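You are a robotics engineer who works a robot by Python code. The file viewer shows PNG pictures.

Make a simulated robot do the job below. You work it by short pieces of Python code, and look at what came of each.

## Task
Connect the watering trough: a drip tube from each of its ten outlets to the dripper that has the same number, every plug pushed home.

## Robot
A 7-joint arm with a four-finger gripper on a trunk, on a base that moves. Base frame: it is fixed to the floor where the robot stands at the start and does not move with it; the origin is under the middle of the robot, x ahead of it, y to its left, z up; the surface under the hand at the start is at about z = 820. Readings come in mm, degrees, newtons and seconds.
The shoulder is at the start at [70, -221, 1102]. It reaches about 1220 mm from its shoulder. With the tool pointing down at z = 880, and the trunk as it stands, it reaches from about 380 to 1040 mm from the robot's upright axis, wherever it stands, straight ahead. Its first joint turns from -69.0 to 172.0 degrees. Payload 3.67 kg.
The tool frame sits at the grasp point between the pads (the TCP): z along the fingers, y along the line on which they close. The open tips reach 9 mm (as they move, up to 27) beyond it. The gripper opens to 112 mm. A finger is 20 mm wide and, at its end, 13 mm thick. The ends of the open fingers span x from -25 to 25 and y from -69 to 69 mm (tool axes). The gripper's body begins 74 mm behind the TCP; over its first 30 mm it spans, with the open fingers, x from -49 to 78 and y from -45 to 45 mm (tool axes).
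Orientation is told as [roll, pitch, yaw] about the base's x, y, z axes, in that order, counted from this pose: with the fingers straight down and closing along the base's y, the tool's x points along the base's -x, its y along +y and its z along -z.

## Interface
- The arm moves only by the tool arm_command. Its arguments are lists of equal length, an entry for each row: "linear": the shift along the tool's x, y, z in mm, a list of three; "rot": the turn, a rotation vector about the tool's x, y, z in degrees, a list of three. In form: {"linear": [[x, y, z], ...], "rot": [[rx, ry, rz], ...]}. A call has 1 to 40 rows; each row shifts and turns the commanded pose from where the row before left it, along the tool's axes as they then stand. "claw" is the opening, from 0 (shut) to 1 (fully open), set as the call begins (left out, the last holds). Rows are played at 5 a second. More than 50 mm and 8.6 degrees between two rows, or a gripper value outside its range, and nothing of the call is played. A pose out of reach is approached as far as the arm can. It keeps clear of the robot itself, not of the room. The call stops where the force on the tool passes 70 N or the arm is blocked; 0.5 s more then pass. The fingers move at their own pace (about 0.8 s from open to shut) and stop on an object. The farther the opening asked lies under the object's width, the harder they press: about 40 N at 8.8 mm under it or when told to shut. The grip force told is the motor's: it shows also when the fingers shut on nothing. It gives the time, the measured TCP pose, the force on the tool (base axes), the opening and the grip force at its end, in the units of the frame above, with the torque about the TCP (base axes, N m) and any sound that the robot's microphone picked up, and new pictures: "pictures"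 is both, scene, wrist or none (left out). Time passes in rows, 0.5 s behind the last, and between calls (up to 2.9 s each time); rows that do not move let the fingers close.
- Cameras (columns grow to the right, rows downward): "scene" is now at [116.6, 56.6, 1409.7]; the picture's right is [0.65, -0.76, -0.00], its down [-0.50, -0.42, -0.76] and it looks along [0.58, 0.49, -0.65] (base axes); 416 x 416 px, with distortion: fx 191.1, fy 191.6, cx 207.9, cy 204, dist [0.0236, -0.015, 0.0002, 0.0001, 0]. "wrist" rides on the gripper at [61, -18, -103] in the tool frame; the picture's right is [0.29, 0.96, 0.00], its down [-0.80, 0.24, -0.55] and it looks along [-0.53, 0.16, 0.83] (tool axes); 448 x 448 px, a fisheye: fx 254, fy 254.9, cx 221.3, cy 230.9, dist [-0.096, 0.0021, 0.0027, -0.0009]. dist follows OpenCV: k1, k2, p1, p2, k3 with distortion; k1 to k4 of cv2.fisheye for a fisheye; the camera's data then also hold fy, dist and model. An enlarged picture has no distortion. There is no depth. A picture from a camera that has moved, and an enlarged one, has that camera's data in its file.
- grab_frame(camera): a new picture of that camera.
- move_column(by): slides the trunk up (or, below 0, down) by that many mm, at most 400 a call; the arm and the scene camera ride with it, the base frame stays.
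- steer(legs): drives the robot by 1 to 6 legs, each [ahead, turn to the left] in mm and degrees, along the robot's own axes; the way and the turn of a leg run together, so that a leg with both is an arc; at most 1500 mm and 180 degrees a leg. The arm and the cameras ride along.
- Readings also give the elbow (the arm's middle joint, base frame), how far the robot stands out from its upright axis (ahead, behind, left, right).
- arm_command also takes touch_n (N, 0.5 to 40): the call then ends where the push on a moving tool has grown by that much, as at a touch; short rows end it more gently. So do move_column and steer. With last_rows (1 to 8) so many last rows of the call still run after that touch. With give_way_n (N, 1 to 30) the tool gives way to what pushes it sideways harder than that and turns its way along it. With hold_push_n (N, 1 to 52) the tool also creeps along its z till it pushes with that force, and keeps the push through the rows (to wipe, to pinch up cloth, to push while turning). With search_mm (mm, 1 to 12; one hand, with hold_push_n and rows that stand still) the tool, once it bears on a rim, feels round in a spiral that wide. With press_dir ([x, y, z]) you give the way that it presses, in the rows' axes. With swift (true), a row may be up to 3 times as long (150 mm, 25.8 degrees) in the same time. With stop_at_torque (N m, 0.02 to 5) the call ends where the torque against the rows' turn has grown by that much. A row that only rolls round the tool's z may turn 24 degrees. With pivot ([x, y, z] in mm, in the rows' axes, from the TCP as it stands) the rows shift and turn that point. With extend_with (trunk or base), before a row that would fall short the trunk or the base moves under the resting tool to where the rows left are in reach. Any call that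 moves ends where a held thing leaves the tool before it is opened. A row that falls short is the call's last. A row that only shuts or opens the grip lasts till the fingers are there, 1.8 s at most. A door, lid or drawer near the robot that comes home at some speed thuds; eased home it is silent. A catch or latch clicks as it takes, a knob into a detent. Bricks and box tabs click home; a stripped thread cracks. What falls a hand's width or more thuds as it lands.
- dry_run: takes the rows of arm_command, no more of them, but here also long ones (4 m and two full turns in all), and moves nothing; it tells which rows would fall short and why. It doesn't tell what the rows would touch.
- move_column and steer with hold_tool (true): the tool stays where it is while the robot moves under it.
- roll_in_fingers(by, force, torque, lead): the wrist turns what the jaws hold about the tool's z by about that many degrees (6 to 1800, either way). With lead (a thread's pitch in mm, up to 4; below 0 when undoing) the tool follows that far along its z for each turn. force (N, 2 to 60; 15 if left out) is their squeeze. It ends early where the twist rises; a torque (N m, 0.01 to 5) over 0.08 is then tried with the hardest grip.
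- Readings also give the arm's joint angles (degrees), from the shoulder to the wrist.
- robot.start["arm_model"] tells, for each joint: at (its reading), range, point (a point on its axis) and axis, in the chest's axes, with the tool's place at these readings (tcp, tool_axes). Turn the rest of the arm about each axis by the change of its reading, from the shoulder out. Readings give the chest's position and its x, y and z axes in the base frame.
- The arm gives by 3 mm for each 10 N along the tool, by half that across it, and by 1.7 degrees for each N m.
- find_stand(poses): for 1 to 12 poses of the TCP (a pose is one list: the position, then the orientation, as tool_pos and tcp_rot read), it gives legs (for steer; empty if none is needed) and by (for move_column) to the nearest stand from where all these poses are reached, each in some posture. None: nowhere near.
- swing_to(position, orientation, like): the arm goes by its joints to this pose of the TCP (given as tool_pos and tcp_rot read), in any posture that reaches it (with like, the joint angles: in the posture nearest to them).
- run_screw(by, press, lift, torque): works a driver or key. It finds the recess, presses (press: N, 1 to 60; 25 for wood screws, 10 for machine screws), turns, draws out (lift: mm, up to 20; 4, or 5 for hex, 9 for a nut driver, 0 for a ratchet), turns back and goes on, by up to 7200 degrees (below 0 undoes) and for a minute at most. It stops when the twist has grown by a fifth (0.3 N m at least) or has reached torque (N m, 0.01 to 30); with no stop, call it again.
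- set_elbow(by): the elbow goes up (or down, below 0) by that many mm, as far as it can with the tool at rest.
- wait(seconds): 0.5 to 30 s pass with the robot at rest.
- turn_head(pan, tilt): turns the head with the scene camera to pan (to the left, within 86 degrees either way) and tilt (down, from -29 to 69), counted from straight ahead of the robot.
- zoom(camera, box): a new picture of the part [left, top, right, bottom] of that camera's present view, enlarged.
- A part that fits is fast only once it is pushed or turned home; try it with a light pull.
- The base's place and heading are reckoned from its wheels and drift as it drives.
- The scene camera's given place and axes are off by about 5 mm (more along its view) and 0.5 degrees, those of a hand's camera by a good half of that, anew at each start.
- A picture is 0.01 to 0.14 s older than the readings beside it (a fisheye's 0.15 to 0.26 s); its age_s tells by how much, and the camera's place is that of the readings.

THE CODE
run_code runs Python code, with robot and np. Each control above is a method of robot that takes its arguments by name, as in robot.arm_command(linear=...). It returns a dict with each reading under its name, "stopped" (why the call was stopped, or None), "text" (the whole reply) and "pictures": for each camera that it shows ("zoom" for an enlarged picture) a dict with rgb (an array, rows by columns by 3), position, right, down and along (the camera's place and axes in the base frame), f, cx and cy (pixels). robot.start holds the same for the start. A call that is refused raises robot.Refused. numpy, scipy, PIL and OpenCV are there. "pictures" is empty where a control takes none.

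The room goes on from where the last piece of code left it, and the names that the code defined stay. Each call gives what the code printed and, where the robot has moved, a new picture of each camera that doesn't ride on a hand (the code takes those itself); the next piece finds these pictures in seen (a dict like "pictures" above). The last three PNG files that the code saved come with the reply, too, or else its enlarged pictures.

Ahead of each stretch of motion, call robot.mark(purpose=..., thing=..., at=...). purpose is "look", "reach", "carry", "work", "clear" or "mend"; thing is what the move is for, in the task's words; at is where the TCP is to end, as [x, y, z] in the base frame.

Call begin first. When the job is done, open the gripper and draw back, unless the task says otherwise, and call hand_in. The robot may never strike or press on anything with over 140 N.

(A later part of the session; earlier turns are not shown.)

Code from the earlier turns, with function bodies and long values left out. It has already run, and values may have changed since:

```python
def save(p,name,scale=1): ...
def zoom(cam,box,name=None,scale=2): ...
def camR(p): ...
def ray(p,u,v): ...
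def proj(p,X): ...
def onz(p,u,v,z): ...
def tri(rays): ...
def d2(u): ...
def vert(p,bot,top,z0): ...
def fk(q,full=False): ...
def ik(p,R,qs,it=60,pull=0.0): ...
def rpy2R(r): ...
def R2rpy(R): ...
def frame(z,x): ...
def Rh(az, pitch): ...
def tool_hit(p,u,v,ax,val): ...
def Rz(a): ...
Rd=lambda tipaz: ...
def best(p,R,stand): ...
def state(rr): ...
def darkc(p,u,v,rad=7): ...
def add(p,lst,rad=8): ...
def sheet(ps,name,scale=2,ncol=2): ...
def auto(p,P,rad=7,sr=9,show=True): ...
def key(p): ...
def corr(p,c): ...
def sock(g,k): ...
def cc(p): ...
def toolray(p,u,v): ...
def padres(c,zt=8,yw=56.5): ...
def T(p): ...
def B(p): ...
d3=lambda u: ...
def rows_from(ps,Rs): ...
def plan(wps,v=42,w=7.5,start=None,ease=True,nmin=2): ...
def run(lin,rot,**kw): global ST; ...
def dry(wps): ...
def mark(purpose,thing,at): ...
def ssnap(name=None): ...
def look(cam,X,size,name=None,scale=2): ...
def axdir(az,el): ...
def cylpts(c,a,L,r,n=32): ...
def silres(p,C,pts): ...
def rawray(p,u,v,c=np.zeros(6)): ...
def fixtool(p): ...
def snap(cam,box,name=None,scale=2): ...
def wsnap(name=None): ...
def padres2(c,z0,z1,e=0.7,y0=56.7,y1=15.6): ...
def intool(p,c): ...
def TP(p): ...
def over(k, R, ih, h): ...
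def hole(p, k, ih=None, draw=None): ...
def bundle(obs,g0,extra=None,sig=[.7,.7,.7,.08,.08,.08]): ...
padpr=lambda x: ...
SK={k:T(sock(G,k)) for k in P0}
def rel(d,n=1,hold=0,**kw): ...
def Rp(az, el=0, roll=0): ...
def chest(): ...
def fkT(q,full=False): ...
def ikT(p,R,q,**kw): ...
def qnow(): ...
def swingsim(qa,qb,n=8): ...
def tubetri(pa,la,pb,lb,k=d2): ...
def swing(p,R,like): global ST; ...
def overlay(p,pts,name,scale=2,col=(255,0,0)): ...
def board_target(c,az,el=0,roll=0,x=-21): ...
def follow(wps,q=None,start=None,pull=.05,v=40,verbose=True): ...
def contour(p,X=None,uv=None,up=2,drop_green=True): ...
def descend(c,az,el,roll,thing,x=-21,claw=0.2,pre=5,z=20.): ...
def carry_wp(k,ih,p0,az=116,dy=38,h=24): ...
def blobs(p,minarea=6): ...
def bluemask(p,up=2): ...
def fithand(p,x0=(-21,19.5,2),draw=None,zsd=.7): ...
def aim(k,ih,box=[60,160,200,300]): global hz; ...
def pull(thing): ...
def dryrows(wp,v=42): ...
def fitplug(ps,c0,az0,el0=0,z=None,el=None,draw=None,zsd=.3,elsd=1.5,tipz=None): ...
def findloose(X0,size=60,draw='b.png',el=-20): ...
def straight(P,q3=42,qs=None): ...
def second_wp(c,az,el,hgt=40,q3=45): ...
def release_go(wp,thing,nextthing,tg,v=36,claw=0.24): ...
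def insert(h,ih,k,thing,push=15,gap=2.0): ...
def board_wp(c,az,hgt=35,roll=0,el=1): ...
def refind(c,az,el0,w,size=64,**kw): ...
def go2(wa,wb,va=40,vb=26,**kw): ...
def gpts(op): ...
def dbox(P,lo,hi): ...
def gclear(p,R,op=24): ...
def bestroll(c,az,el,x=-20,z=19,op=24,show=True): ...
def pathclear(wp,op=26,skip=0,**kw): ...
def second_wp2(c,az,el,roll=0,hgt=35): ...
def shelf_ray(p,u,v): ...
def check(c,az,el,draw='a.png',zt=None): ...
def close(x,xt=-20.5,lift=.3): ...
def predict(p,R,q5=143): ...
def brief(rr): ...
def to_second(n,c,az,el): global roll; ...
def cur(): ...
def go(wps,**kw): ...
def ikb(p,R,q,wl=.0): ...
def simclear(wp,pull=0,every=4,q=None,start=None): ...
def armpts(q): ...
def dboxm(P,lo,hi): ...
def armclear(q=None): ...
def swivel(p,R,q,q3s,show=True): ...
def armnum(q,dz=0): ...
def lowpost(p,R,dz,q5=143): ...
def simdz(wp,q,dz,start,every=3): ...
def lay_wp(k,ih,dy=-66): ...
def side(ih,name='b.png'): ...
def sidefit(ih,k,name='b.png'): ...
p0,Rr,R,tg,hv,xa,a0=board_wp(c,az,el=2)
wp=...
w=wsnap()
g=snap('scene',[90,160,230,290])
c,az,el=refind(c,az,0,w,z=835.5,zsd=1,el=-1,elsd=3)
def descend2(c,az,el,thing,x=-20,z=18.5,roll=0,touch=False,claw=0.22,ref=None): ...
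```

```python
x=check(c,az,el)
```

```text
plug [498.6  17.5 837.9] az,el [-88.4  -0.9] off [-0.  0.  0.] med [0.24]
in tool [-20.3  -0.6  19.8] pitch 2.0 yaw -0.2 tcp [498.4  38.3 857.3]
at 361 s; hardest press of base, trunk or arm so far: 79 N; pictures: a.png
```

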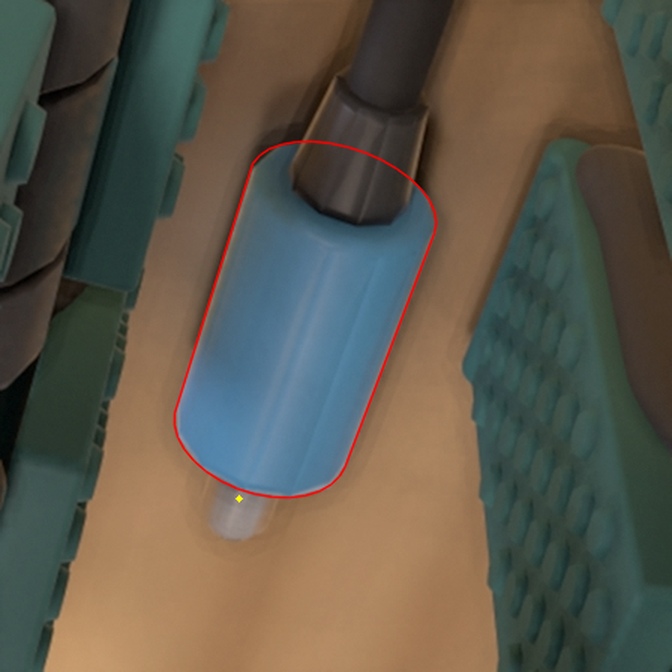

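```python
close(x,lift=0)
def lay_wp(k,ih,dy=-66):
    Ro=Rh(116,ih[2]);Y=SK[k][1];hvo=over(k,Ro,ih,24)-Ro[:,1]*2.0
    return [((520,Y+dy-70,1124),Rh(114,ih[2])),((521,Y+dy,1116),Ro)],[((570,Y+dy*.75,1098),Ro),((660,Y-15+dy*.25,1070),Ro),(hvo+[-5,-2,22],Ro),(hvo,Ro)]
ih=np.array([-20.5,20,2.]);a,b=lay_wp('o6',ih,dy=-100);p0,Rr=cur()
wp=[(p0+[0,2,35],None),((p0[0],p0[1]+60,1000),Rh(94,65)),((515,p0[1]+220,1170),Rh(100,28)),((520,530,1190),Rh(107,10))]+a
dryrows(wp+b);cl=pathclear(wp+b,op=13,skip=3);q=simclear(wp+b,every=6)
```

```text
t=362.3 pos=[497.3  35.5 856.3] F=[-0.2 -0.7  0.7] w=12.9 q=[116, 114, 56, 112, -104, -85, 102] stop=
    ['mean force: [-0.22, -0.11, 0.62]', 'stops so far: 2']
30 every row is in reach
path clearance bench,trough,drippers [40.  89.1 70.7] [ 0 94 94] 95
[116, 114, 58, 112, -104, -86, 101] 0 elbow [  22.  -35. 1128.] wrist [ 496.   39. 1090.] axis to manifold,drippers,bench,shelf [616. 610. 260. 417.]
[121, 115, 66, 110, -82, -97, 98] 0 elbow [  27.  -33. 1117.] wrist [ 502.    6. 1185.] axis to manifold,drippers,bench,shelf [673. 671. 280. 328.]
[126, 111, 70, 108, -57, -100, 104] 0 elbow [  60.  -37. 1125.] wrist [ 521.   10. 1254.] axis to manifold,drippers,bench,shelf [692. 696. 291. 257.]
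[128, 107, 66, 111, -34, -91, 108] 0 elbow [  98.  -40. 1142.] wrist [ 549.   65. 1274.] axis to manifold,drippers,bench,shelf [649. 656. 309. 227.]
[128, 99, 59, 119, -24, -74, 106] 0 elbow [ 155.  -39. 1182.] wrist [ 569.  195. 1255.] axis to manifold,drippers,bench,shelf [529. 538. 351. 237.]
[124, 85, 54, 124, -8, -57, 92] 0 elbow [ 254.  -15. 1251.] wrist [ 586.  333. 1225.] axis to manifold,drippers,bench,shelf [404. 415. 395. 262.]
[107, 68, 57, 122, 9, -50, 69] 0 elbow [ 388.   61. 1276.] wrist [ 611.  462. 1130.] axis to manifold,drippers,bench,shelf [245. 258. 300. 299.]
[100, 53, 62, 110, 14, -51, 64] 0 elbow [ 484.  156. 1271.] wrist [ 688.  558. 1100.] axis to manifold,drippers,bench,shelf [162. 198. 270. 245.]
[93, 41, 63, 89, 16, -59, 63] 0 elbow [ 543.  247. 1233.] wrist [ 800.  603. 1035.] axis to manifold,drippers,bench,shelf [114. 211. 205. 255.]
[91, 40, 63, 87, 15, -60, 61] 0 elbow [ 548.  258. 1218.] wrist [ 807.  606. 1009.] axis to manifold,drippers,bench,shelf [ 99. 201. 179. 269.]
at 362 s; hardest press of base, trunk or arm so far: 79 N; pictures: scene
```

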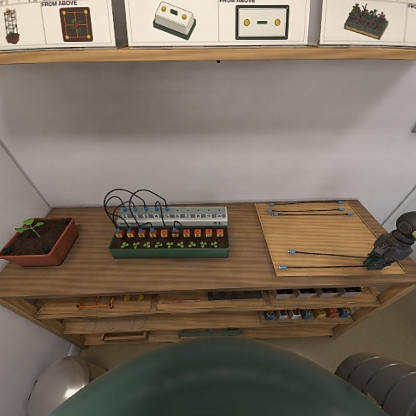

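```python
mark('carry','drip tube 6 to outlet 6',b[-1][0]);go2(wp,b);armclear()
```

```text
t=369.8 pos=[710.6 804.6 998.4] F=[0.8 0.  0.1] w=12.9 q=[93, 39, 59, 86, 19, -62, 58] stop=
    ['stops so far: 2']
elbow [ 550.  269. 1233.] wrist [ 808.  606. 1006.] axis to manifold,drippers,bench,shelf [ 98. 201. 176. 253.]
at 370 s; hardest press of base, trunk or arm so far: 79 N; pictures: scene
```

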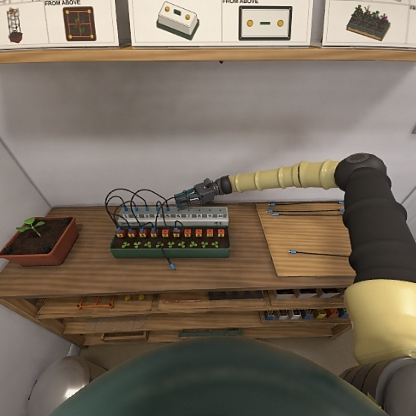

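```python
ih,hl,w,g=aim('o6',ih,[100,160,240,300]);ih=sidefit(ih,'o6')
```

```text
in hand x,z,pitch,y [-19.8  20.    2.1  -0.4] med 0.8 63
hole o6 off [-0.08, -0.51] r 3.55 n 37 score 1437 in tool [-51.   -0.3  20.8]
off [-2.5  0.9] [[19.0, -19.449783170750834, 1.0557538236129174], [21.0, -4.354524624143096, 0.6022838190126896], [23.0, 10.275738197838677, 0.6505419502463945], [25.0, 24.70385102799014, 0.4417547623309888]] z 21.6
in hand x,z,pitch,y [-21.1  21.6   2.1  -0.1] med 0.76 65
at 370 s; hardest press of base, trunk or arm so far: 79 N; pictures: a.png, c.png, b.png
```

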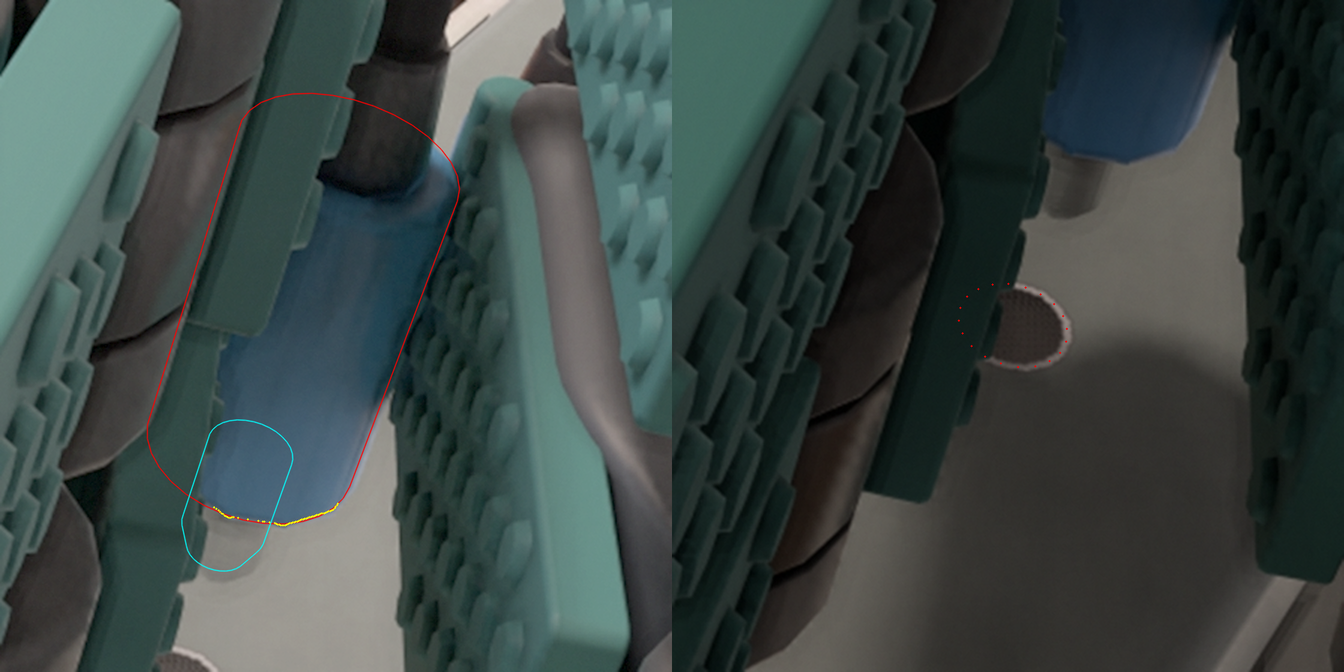

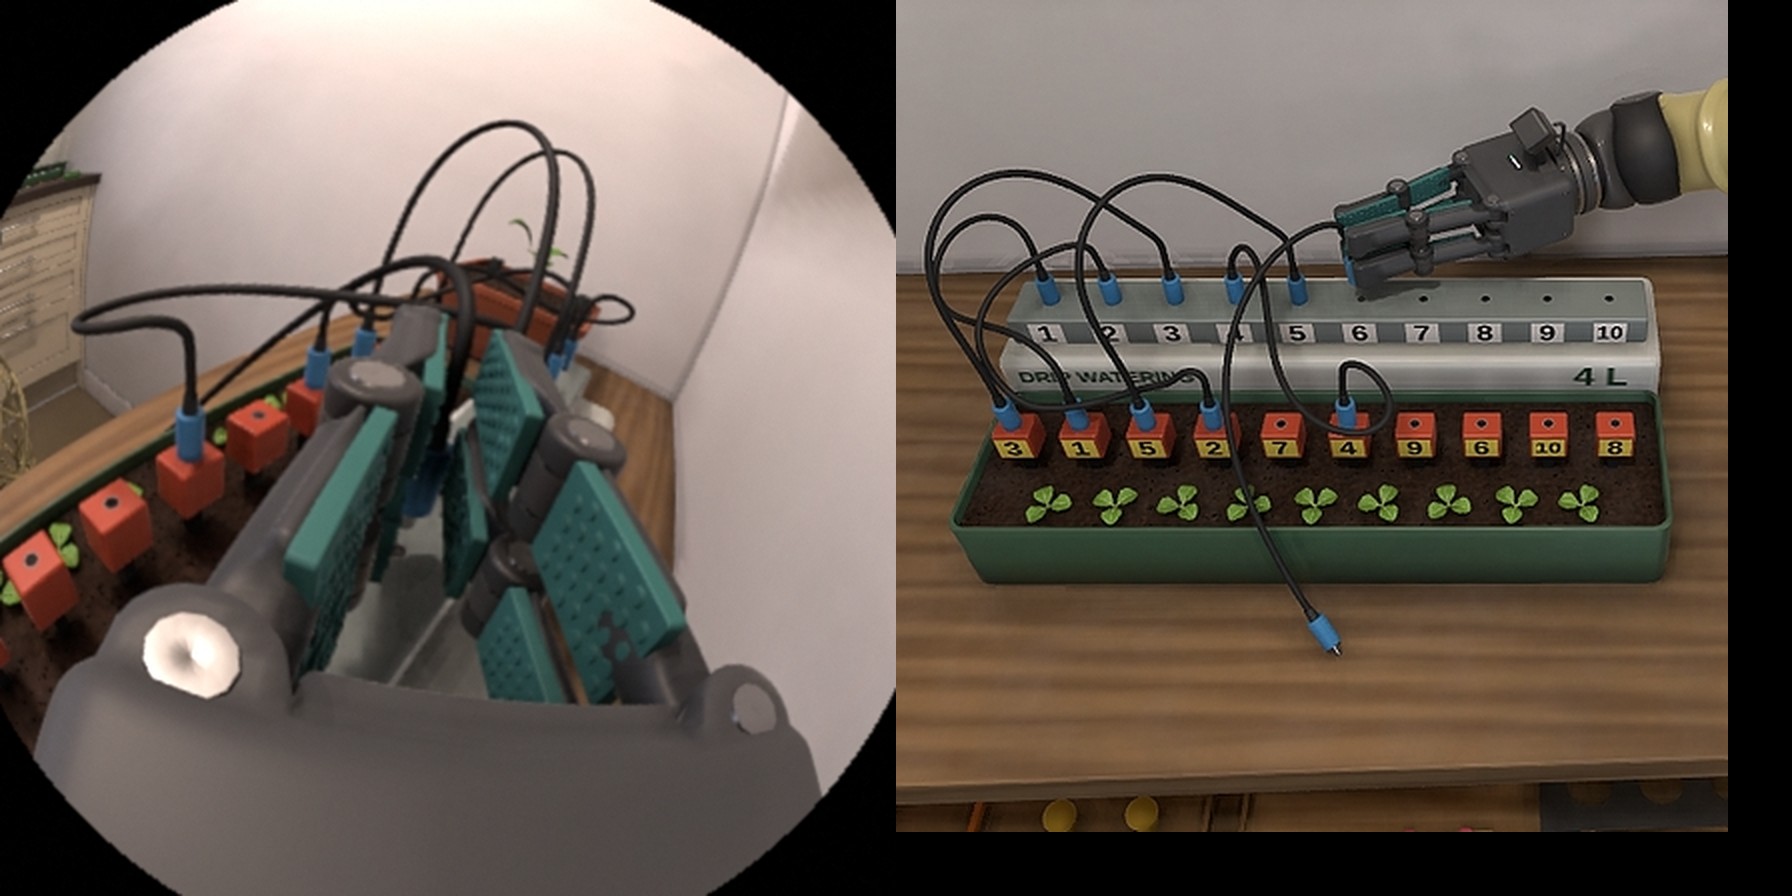

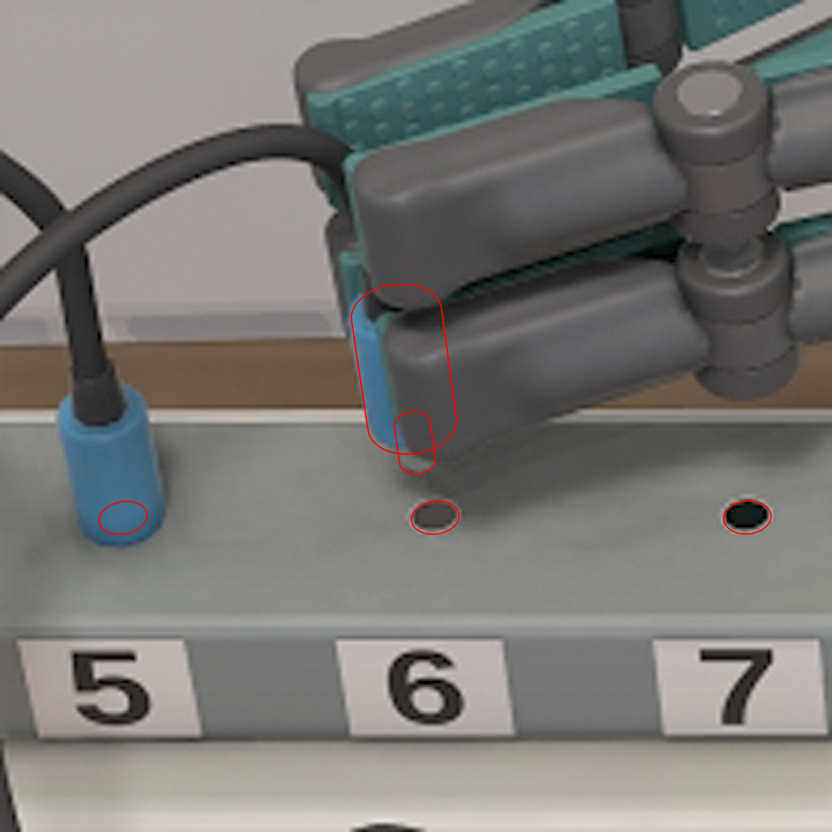

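```python
print(insert(hl,ih,'o6','drip tube 6 plug into outlet 6'));armclear()
```

```text
move [-8.5 -0.3 -1.6]
t=374.1 pos=[710.6 802.4 978.9] F=[-0.4  0.8  1.2] w=12.9 q=[91, 39, 59, 85, 19, -62, 57] stop=stopped in row 18: the force on the tool changed by as much as
    ['heard: snap', 'stops so far: 2']
shoulder over socket [-1.7 -1.6  0.9]
t=375.1 pos=[710.6 802.4 978.9] F=[0.5 1.5 1. ] w=12.9 q=[91, 39, 59, 85, 19, -62, 57] stop=stopped in row 2: the force on the tool changed by as much as 
    ['stops so far: 2']
True
elbow [ 551.  272. 1220.] wrist [807. 605. 984.] axis to manifold,drippers,bench,shelf [ 84. 190. 154. 265.]
at 375 s; hardest press of base, trunk or arm so far: 79 N; pictures: scene
```

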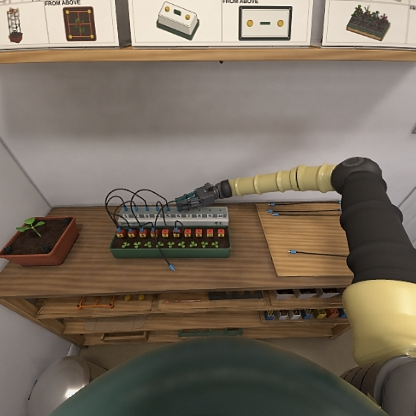

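```python
c,az,el=findloose(np.array([488,820,828.]),el=-50);g=snap('scene',[110,180,210,280],'a.png')
roll=bestroll(c+[0,0,2],az,el,show=False);wp,tg=second_wp2(c+[0,0,2],az,el,roll);print(roll,tg);dryrows(wp);pathclear(wp);q=simclear(wp)
```

```text
plug [495.5 840.6 825. ] az,el [224.8 -11.3] off [0.1 0.2 1.7] med [0.19]
5 [505.6 853.  849.5]
18 every row is in reach
path clearance bench,trough,drippers [31.6  1.7 46.7] [45 45 45] 46
[92, 39, 59, 85, 19, -63, 57] 0 elbow [ 548.  267. 1224.] wrist [812. 593. 988.] axis to manifold,drippers,bench,shelf [ 93. 199. 158. 262.]
[106, 44, 53, 96, 14, -50, 67] 0 elbow [ 518.  224. 1319.] wrist [ 781.  570. 1112.] axis to manifold,drippers,bench,shelf [178. 253. 282. 181.]
[118, 45, 45, 108, 12, -32, 76] 0 elbow [ 489.  208. 1388.] wrist [ 711.  573. 1166.] axis to manifold,drippers,bench,shelf [223. 262. 336. 148.]
[131, 41, 35, 121, 14, -13, 86] 0 elbow [ 457.  224. 1472.] wrist [ 618.  592. 1208.] axis to manifold,drippers,bench,shelf [269. 283. 378. 138.]
[142, 31, 28, 130, 22, 2, 94] 0 elbow [ 425.  291. 1564.] wrist [ 538.  627. 1238.] axis to manifold,drippers,bench,shelf [324. 316. 408. 158.]
[144, 16, 28, 134, 33, 10, 103] 0 elbow [ 414.  419. 1618.] wrist [ 477.  691. 1226.] axis to manifold,drippers,bench,shelf [345. 319. 396. 185.]
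[142, -1, 29, 132, 47, 13, 112] 0 elbow [ 403.  580. 1619.] wrist [ 444.  767. 1177.] axis to manifold,drippers,bench,shelf [329. 288. 347. 207.]
[140, -22, 22, 124, 61, 3, 117] 0 elbow [ 355.  752. 1571.] wrist [ 453.  829. 1106.] axis to manifold,drippers,bench,shelf [277. 224. 276. 245.]
[139, -23, 22, 124, 66, 3, 113] 1 elbow [ 355.  759. 1565.] wrist [ 454.  832. 1100.] axis to manifold,drippers,bench,shelf [272. 218. 270. 246.]
at 375 s; hardest press of base, trunk or arm so far: 79 N; pictures: scene, b.png, a.png
```

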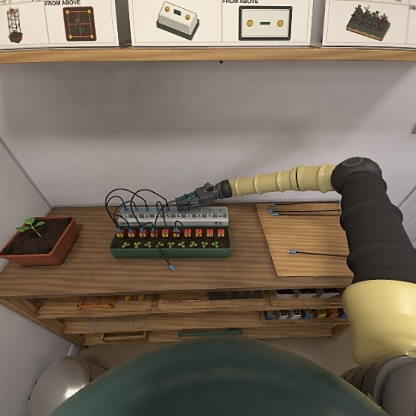

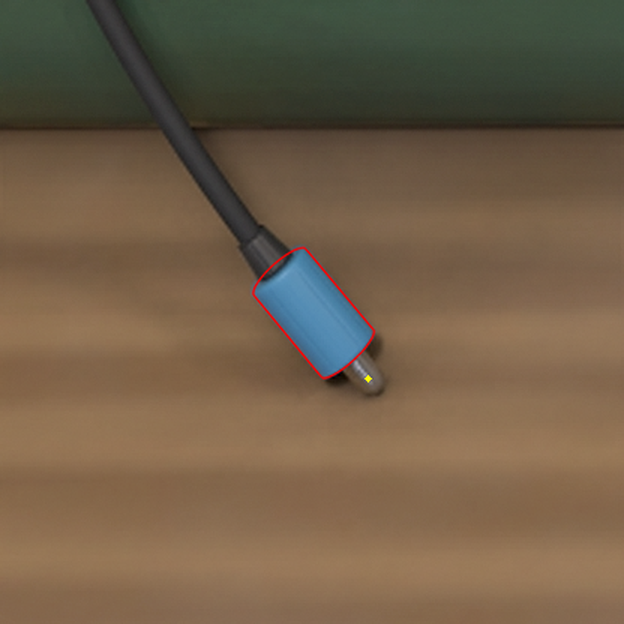

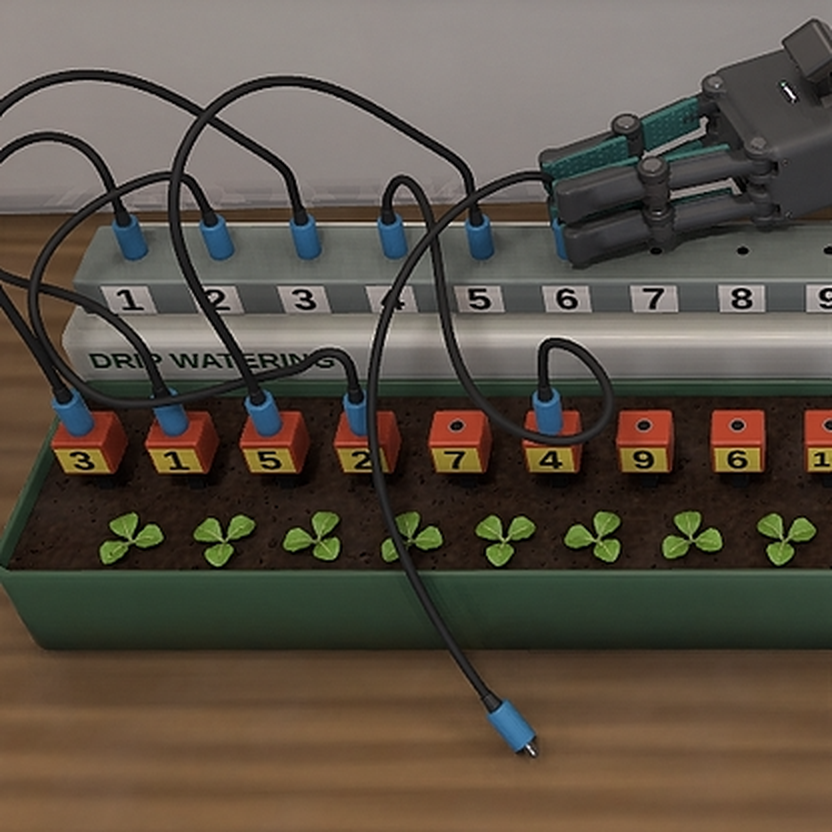

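```python
def findloose(X0,size=60,draw='b.png',el=-55):
    g=look('scene',X0,size);bl=[(np.linalg.norm(T(onz(cc(g),*uv,828))-X0),uv) for uv,a in blobs(g,60)];uv=min(bl,key=lambda b:b[0])[1];X=T(onz(cc(g),*uv,835))
    return fitplug([look('scene',X,30)],X,230,el,tipz=821.5,zsd=1,el=el,elsd=6,draw=draw)
c,az,el=findloose(np.array([488,820,828.]))
roll=bestroll(c+[0,0,2],az,el,show=False);wp,tg=second_wp2(c+[0,0,2],az,el,roll);print(roll,tg);dryrows(wp);pathclear(wp);q=simclear(wp)
```

```text
plug [489.8 838.6 835.5] az,el [240.3 -54.5] off [-0.2  0.2  1.4] med [0.14]
0 [487.9 835.3 864.8]
17 every row is in reach
path clearance bench,trough,drippers [30.4 26.8 60.2] [46 46  0] 47
[92, 39, 59, 85, 19, -63, 57] 0 elbow [ 548.  267. 1224.] wrist [812. 593. 989.] axis to manifold,drippers,bench,shelf [ 93. 199. 159. 262.]
[107, 44, 53, 96, 14, -50, 67] 0 elbow [ 518.  224. 1320.] wrist [ 780.  570. 1112.] axis to manifold,drippers,bench,shelf [178. 253. 282. 181.]
[118, 45, 45, 108, 12, -32, 77] 0 elbow [ 489.  209. 1388.] wrist [ 712.  573. 1167.] axis to manifold,drippers,bench,shelf [224. 263. 337. 147.]
[131, 41, 35, 120, 14, -13, 86] 0 elbow [ 458.  225. 1473.] wrist [ 622.  593. 1208.] axis to manifold,drippers,bench,shelf [269. 283. 378. 136.]
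[139, 36, 31, 132, 19, 6, 93] 0 elbow [ 435.  260. 1534.] wrist [ 524.  619. 1225.] axis to manifold,drippers,bench,shelf [319. 306. 395. 161.]
[125, 40, 39, 142, 13, 27, 96] 0 elbow [ 484.  245. 1447.] wrist [ 436.  627. 1159.] axis to manifold,drippers,bench,shelf [322. 277. 329. 129.]
[107, 38, 44, 142, 1, 44, 100] 0 elbow [ 539.  270. 1331.] wrist [ 390.  643. 1066.] axis to manifold,drippers,bench,shelf [306. 241. 236. 175.]
[99, 36, 45, 139, -5, 49, 102] 0 elbow [ 555.  286. 1274.] wrist [ 384.  654. 1014.] axis to manifold,drippers,bench,shelf [279. 213. 184. 225.]
at 375 s; hardest press of base, trunk or arm so far: 79 N; pictures: scene, b.png
```

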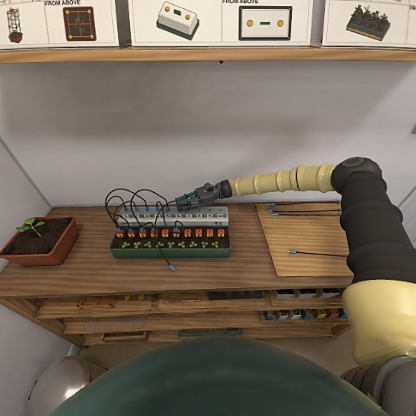

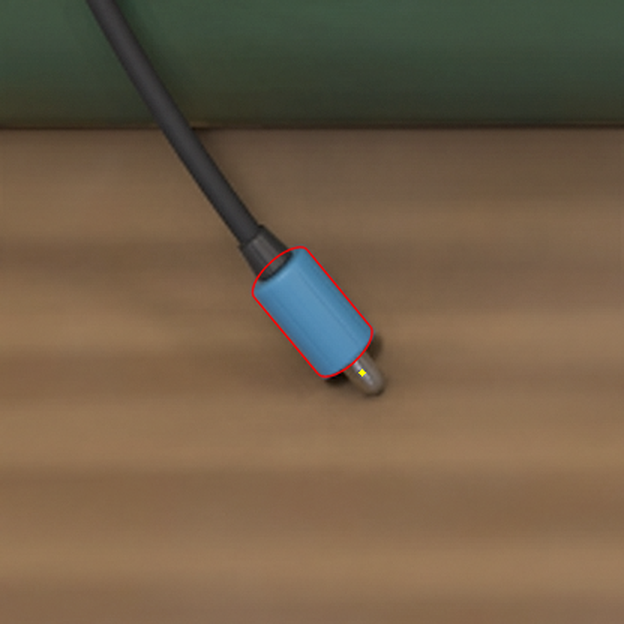

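```python
el=-50;to_second(6,c,az-3,el)
```

```text
path clearance bench,trough,drippers [32.3 25.1 60.2] [45 45  0] 46
roll 0 [ 9.8 11.5 56.5]
t=375.6 pos=[709.3 801.4 977.8] F=[-0.4 -0.4  0.1] w=26.6 q=[92, 39, 59, 86, 19, -62, 57] stop=
    ['mean force: [0.04, 1.02, 0.37]', 'stops so far: 2']
t=379.4 pos=[475.6 814.1 887.3] F=[ 0.3 -0.3  0.5] w=26.6 q=[104, 32, 43, 139, 3, 50, 104] stop=
    ['stops so far: 2']
elbow [ 563.  322. 1310.] wrist [ 386.  671. 1030.] axis to manifold,drippers,bench,shelf [284. 222. 200. 188.]
at 379 s; hardest press of base, trunk or arm so far: 79 N; pictures: scene
```

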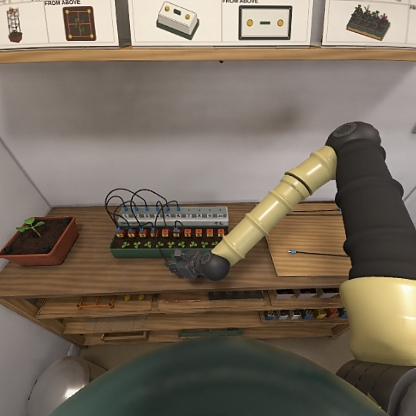

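```python
w=wsnap('b.png');c,az,el=refind(c,az,el,w);roll=bestroll(c,az,el,show=False);print(roll)
```

```text
plug [491.4 838.4 832.7] az,el [234.2 -53. ] off [ 0.  -0.  -0.3] med [0.84]
in tool [-25.3  -1.1  56.1] tcp [478.1 815.4 888.2]
0
at 379 s; hardest press of base, trunk or arm so far: 79 N; pictures: b.png, a.png
```

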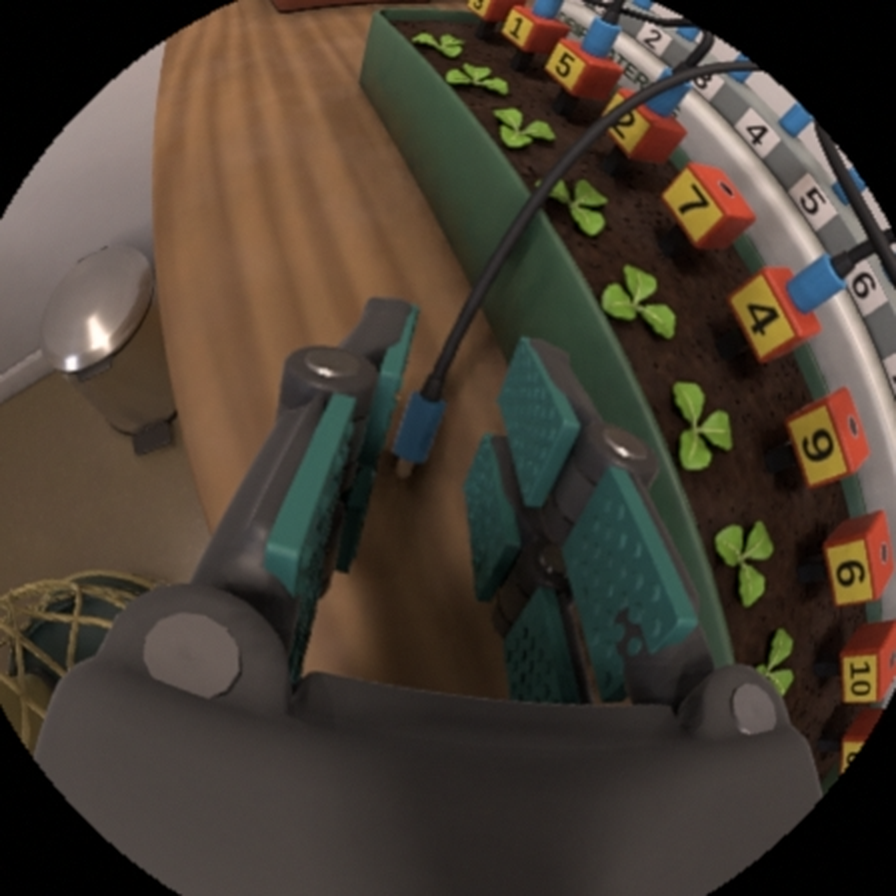

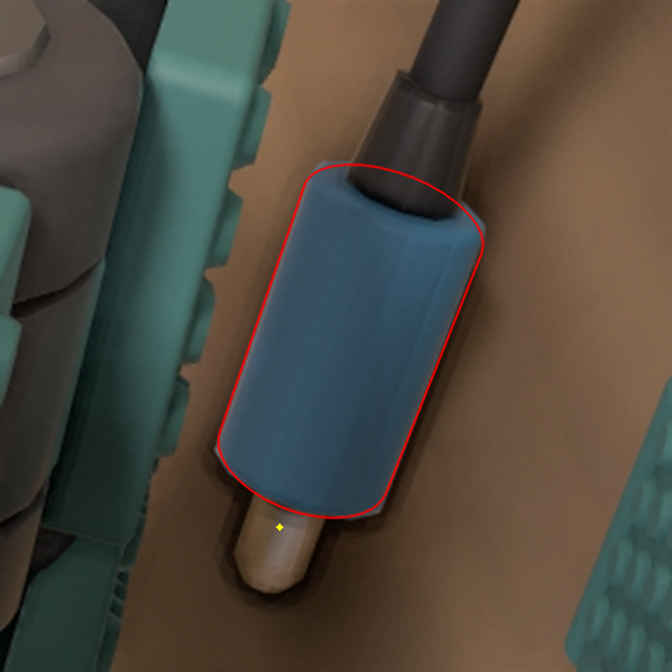

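```python
h=look('wrist',c,64)
for e0 in (-30,-42): r_=fitplug([h],c+[0,0,1],az,e0,draw='a.png');print(intool(h,r_[0]))
```

```text
plug [491.4 838.5 832.6] az,el [234.  -51.1] off [ 0.  -0.  -0.3] med [0.83]
[-25.3  -1.1  56.2]
plug [491.4 838.4 832.9] az,el [233.7 -50.9] off [-0.  -0.  -0.4] med [1.01]
[-25.2  -1.1  55.9]
at 379 s; hardest press of base, trunk or arm so far: 79 N; pictures: a.png
```

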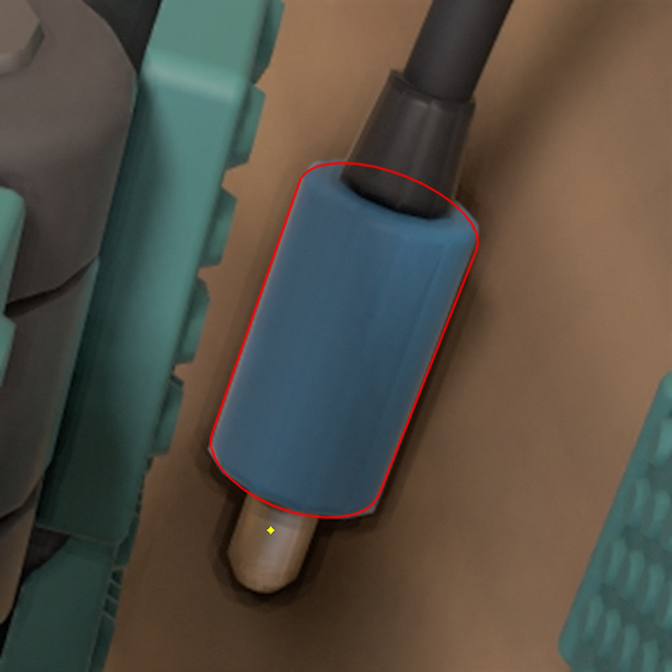

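```python
c,az,el=fitplug([h],c,az,-37,draw='a.png',el=-37,elsd=.7);print(intool(h,c));roll=bestroll(c,az,el,show=True);print(roll)
```

```text
plug [491.4 838.3 832.7] az,el [233.1 -37.4] off [-0.   0.  -0.1] med [0.33]
[-25.3  -1.1  56. ]
-50 [ -8.4 -24.7 -13.7] tool az 116 pitch 31
-40 [ -6.7 -17.3  -0.8] tool az 107 pitch 38
-30 [-4.5 -8.8 23.8] tool az 97 pitch 44
-20 [-1.8 -0.9 42. ] tool az 84 pitch 48
-10 [ 1.3  5.2 50.2] tool az 69 pitch 52
0 [ 4.7  5.4 50.4] tool az 53 pitch 53
10 [ 1.3  6.3 51.3] tool az 37 pitch 52
20 [-1.8  7.8 52.8] tool az 22 pitch 48
30 [-4.5 10.  55. ] tool az 10 pitch 44
40 [-6.7 12.7 57.7] tool az -1 pitch 38
50 [-8.4 15.9 60.9] tool az -10 pitch 31
0
at 379 s; hardest press of base, trunk or arm so far: 79 N; pictures: a.png
```

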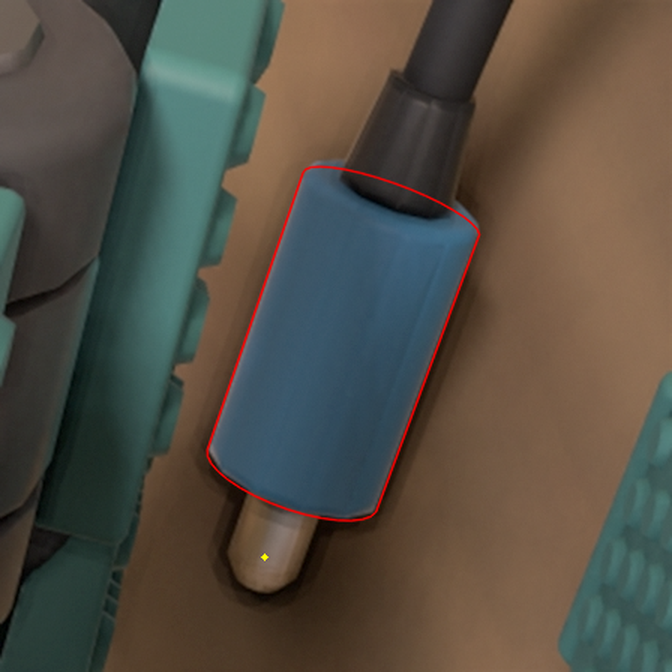

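```python
roll=2;descend2(c,az,el+1,'drip tube 6, dripper plug',roll=roll,ref=TP(w),x=-20.5,z=19)
```

```text
t=380.7 pos=[491.  842.7 858.7] F=[-0.3  0.5 -0.1] w=24.9 q=[108, 20, 43, 133, 25, 50, 104] stop=
    ['stops so far: 2']
at 381 s; hardest press of base, trunk or arm so far: 79 N; pictures: scene
```

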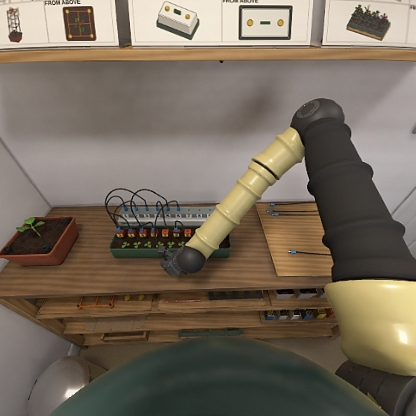

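```python
x=check(c,az,el)
```

```text
plug [492.2 840.7 834.8] az,el [233.5 -42. ] off [-0. -0. -0.] med [0.38]
in tool [-16.9   0.9  17.9] pitch 5.5 yaw -0.0 tcp [492.7 844.  859.2]
at 381 s; hardest press of base, trunk or arm so far: 79 N; pictures: a.png
```

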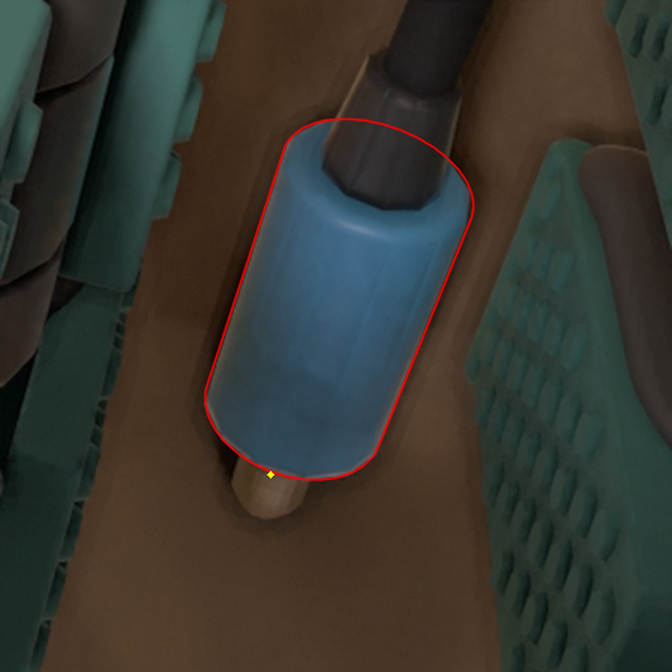

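```python
close(np.array([-17.5,.9,18.7]),xt=-20.5,lift=0)
ih=np.array([-20.5,18.7,2.]);p0,Rr=cur();R=Rh(22,ih[2]);hv=over('d8',R,ih,24)
wp=[(p0+[-3,-8,50],Rh(50,46)),((520,785,985),Rh(42,26)),(hv+[-22,0,18],Rh(27,7)),(hv,R)]
dryrows(wp);cl=pathclear(wp,op=13,skip=2);q=simclear(wp,every=2)
```

```text
t=381.4 pos=[493.1 843.8 861.7] F=[ 0.1  0.3 -0.2] w=24.9 q=[108, 20, 43, 133, 25, 50, 104] stop=
    ['stops so far: 2']
t=382.3 pos=[493.4 843.4 861.5] F=[-1.4 -0.1  0.1] w=12.8 q=[108, 20, 43, 133, 25, 49, 104] stop=
    ['mean force: [-0.1, 0.0, -0.04]', 'stops so far: 2']
11 would fall short: row 5, 6, 7 (row 5: joint 4 at its end (1 is at the shoulder); short by 17.0 mm and 4.0 degrees; another posture of the arm reaches the last pose; with extend_with the robot looks for a place from which the rows are in reach)
path clearance bench,trough,drippers [23.1 11.8  7.4] [ 0  0 23] 24
[109, 21, 44, 134, 24, 50, 105] 0 elbow [ 572.  417. 1364.] wrist [ 404.  738. 1047.] axis to manifold,drippers,bench,shelf [285. 219. 217. 129.]
[109, 26, 46, 138, 18, 54, 108] 0 elbow [ 565.  374. 1364.] wrist [ 389.  715. 1073.] axis to manifold,drippers,bench,shelf [308. 246. 243. 132.]
[109, 30, 47, 142, 11, 60, 110] 0 elbow [ 557.  336. 1358.] wrist [ 377.  691. 1086.] axis to manifold,drippers,bench,shelf [322. 263. 256. 142.]
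[108, 35, 47, 144, 4, 64, 112] 0 elbow [ 547.  296. 1345.] wrist [ 374.  665. 1089.] axis to manifold,drippers,bench,shelf [326. 267. 259. 158.]
[106, 38, 46, 144, -5, 69, 114] 7 elbow [ 541.  271. 1321.] wrist [ 375.  648. 1074.] axis to manifold,drippers,bench,shelf [318. 257. 244. 184.]
[103, 41, 45, 144, -13, 76, 115] 11 elbow [ 536.  251. 1298.] wrist [ 373.  633. 1054.] axis to manifold,drippers,bench,shelf [312. 247. 224. 209.]
[101, 42, 45, 144, -19, 83, 117] 6 elbow [ 533.  239. 1277.] wrist [ 368.  622. 1037.] axis to manifold,drippers,bench,shelf [310. 242. 207. 231.]
[97, 41, 46, 142, -24, 90, 118] 0 elbow [ 539.  248. 1255.] wrist [ 370.  630. 1016.] axis to manifold,drippers,bench,shelf [296. 228. 186. 248.]
[94, 39, 46, 139, -27, 95, 119] 0 elbow [ 547.  262. 1235.] wrist [379. 641. 989.] axis to manifold,drippers,bench,shelf [276. 205. 159. 264.]
at 382 s; hardest press of base, trunk or arm so far: 79 N; pictures: scene
```

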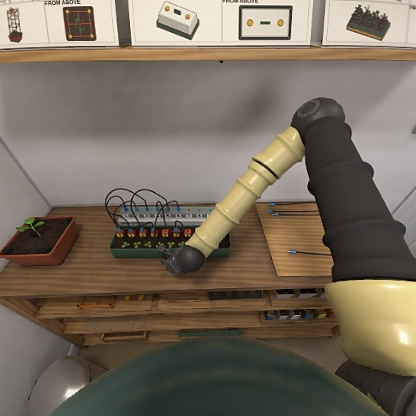

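```python
mark('carry','drip tube 6 to dripper 6',hv)
go([(p0+[-3,-8,50],Rh(50,46))],v=24)
ST=robot.steer(legs=[[-60,0]],hold_tool=True);brief(ST);armclear();print(ST['text'])
p0,Rr=cur();R=Rh(20,ih[2]);hv=over('d8',R,ih,24)
wp=[((515,790,980),Rh(38,24)),(hv+[-25,2,18],Rh(24,6)),(hv,R)]
dryrows(wp);cl=pathclear(wp,op=13);q=simclear(wp,every=2)
```

```text
t=383.6 pos=[490.8 834.9 909.6] F=[-0.2  0.  -1.4] w=12.8 q=[109, 26, 46, 138, 19, 53, 107] stop=
    ['stops so far: 2']
t=385.4 pos=[491.2 836.  910.3] F=[ 0.1 -0.2 -0.2] w=12.8 q=[111, 26, 45, 131, 21, 46, 105] stop=
    ['stops so far: 2']
elbow [ 503.  362. 1376.] wrist [ 392.  717. 1070.] axis to manifold,drippers,bench,shelf [311. 241. 240. 151.]
t: 385.4
tool_pos: [297.7, 922.8, 910.3]
tcp_rot: [-0.3, 43.9, -117.7]
ft_force: [0.1, -0.2, -0.2]
ft_torque: [-0.02, -0.02, -0.02]
grip_width: 12.8
gripper_force: 39.6
joint angles: [110.7, 25.7, 44.8, 131.0, 21.1, 45.7, 104.9]
elbow: [412.0, 464.8, 1375.0]
trunk travel left (down, up): [-679.0, 161.0]
robot x, y, heading: [-245.7, 626.9, 24.4]
stands out: [654.0, 280.0, 300.0, 516.0]
chest position: [-243.5, 629.5, 1231.2]
chest axes: [[0.9097, 0.4153, -0.0005], [-0.4153, 0.9097, 0.0004], [0.0006, -0.0002, 1.0]]
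head pan, tilt: [-12.1, 42.0]
hardest press of base, trunk or arm so far: 79 N
stops so far: 2
10 every row is in reach
path clearance bench,trough,drippers [54.8 20.8  7.4] [ 0  0 20] 21
[110, 27, 45, 132, 20, 47, 106] 0 elbow [ 503.  355. 1373.] wrist [ 388.  714. 1073.] axis to manifold,drippers,bench,shelf [316. 246. 243. 154.]
[109, 30, 47, 135, 13, 55, 109] 0 elbow [ 499.  325. 1359.] wrist [ 373.  696. 1079.] axis to manifold,drippers,bench,shelf [330. 262. 249. 169.]
[107, 33, 48, 137, 6, 61, 112] 0 elbow [ 495.  299. 1342.] wrist [ 363.  680. 1079.] axis to manifold,drippers,bench,shelf [337. 271. 249. 185.]
[105, 36, 49, 138, -2, 67, 114] 0 elbow [ 491.  278. 1321.] wrist [ 355.  665. 1069.] axis to manifold,drippers,bench,shelf [337. 271. 239. 206.]
[103, 38, 48, 139, -8, 74, 116] 0 elbow [ 487.  260. 1303.] wrist [ 349.  650. 1056.] axis to manifold,drippers,bench,shelf [336. 268. 226. 224.]
[101, 40, 48, 139, -15, 81, 118] 0 elbow [ 482.  244. 1286.] wrist [ 350.  636. 1040.] axis to manifold,drippers,bench,shelf [330. 260. 210. 243.]
[98, 40, 48, 136, -20, 87, 119] 0 elbow [ 486.  247. 1267.] wrist [ 361.  639. 1017.] axis to manifold,drippers,bench,shelf [313. 240. 187. 258.]
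[96, 38, 48, 132, -23, 90, 121] 0 elbow [ 492.  260. 1247.] wrist [376. 649. 989.] axis to manifold,drippers,bench,shelf [290. 214. 159. 273.]
at 385 s; hardest press of base, trunk or arm so far: 79 N; pictures: scene
```

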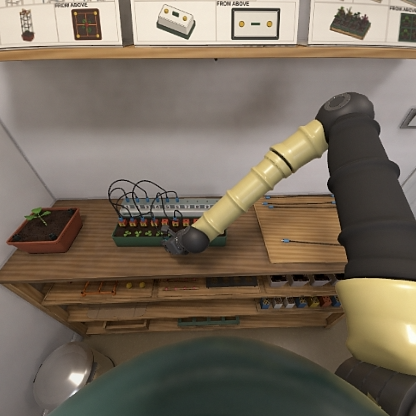

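```python
def sockoff(k):
    g=look('scene',SK[k],14);uv=proj(cc(g),B(SK[k]))[0];G_=g['rgb'].astype(float).sum(2);yy,xx=np.mgrid[:G_.shape[0],:G_.shape[1]];m=(np.hypot(xx-uv[0],yy-uv[1])<28);m&=G_<G_[m].min()+.3*(np.median(G_[m])-G_[m].min())
    return g,T(onz(cc(g),xx[m].mean(),yy[m].mean(),SK[k][2]))-SK[k]
gs=[]
for k in ('o7','o8','d5','d7'):
    g,d_=sockoff(k);gs.append(g);print(k,d_)
sheet(gs,'a.png',1)
```

```text
o7 [-0.4  0.1  0. ]
o8 [-0.3  0.2  0. ]
d5 [2.5 0.4 0. ]
d7 [2.6 0.3 0. ]
at 385 s; hardest press of base, trunk or arm so far: 79 N; pictures: a.png
```

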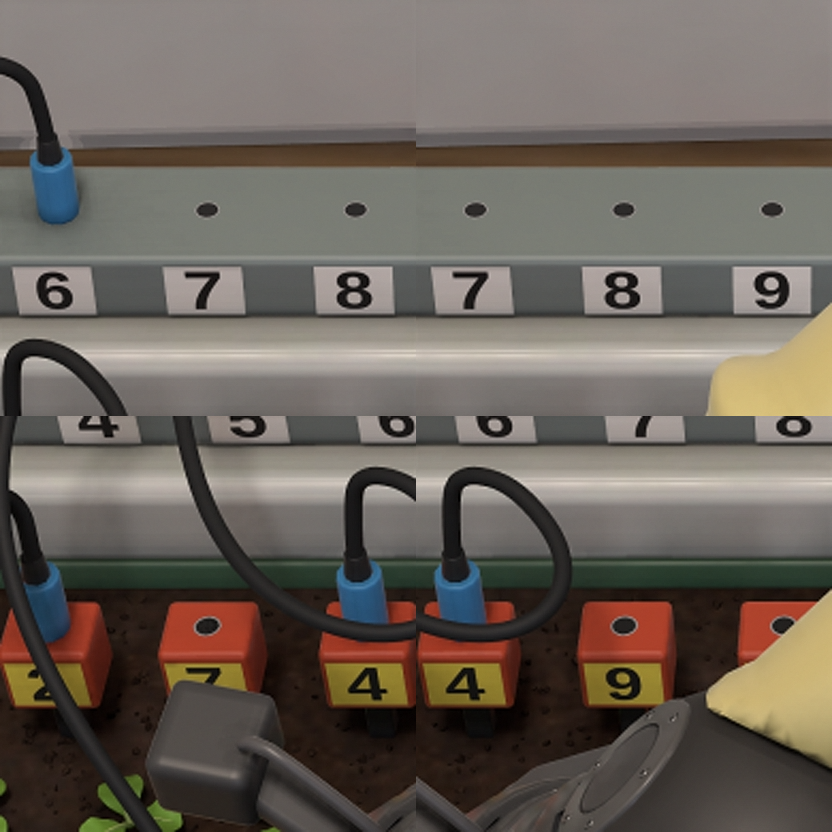

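```python
wp=[((508,778,980),Rh(38,24)),(hv+[-25,0,18],Rh(24,6)),(hv,R)]
dryrows(wp);mark('carry','drip tube 6 to dripper 6',hv);go(wp,v=28);armclear()
```

```text
10 every row is in reach
t=387.6 pos=[582.2 722.6 980.5] F=[-0.5 -0.3  0.1] w=12.8 q=[95, 39, 49, 133, -23, 90, 120] stop=
    ['stops so far: 2']
elbow [ 490.  256. 1243.] wrist [374. 649. 990.] axis to manifold,drippers,bench,shelf [291. 216. 160. 278.]
at 388 s; hardest press of base, trunk or arm so far: 79 N; pictures: scene
```

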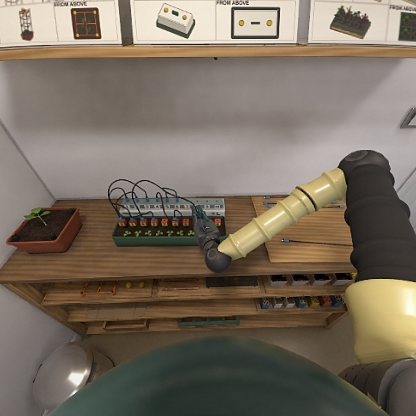

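```python
ih,hl,w,g=aim('d8',ih,[100,160,240,300])
```

```text
in hand x,z,pitch,y [-21.4  18.7   2.    0.1] med 0.39 68
hole d8 off [-0.53, -0.63] r 3.56 n 33 score 1356 in tool [-55.1  -0.7  20. ]
at 388 s; hardest press of base, trunk or arm so far: 79 N; pictures: a.png, c.png
```

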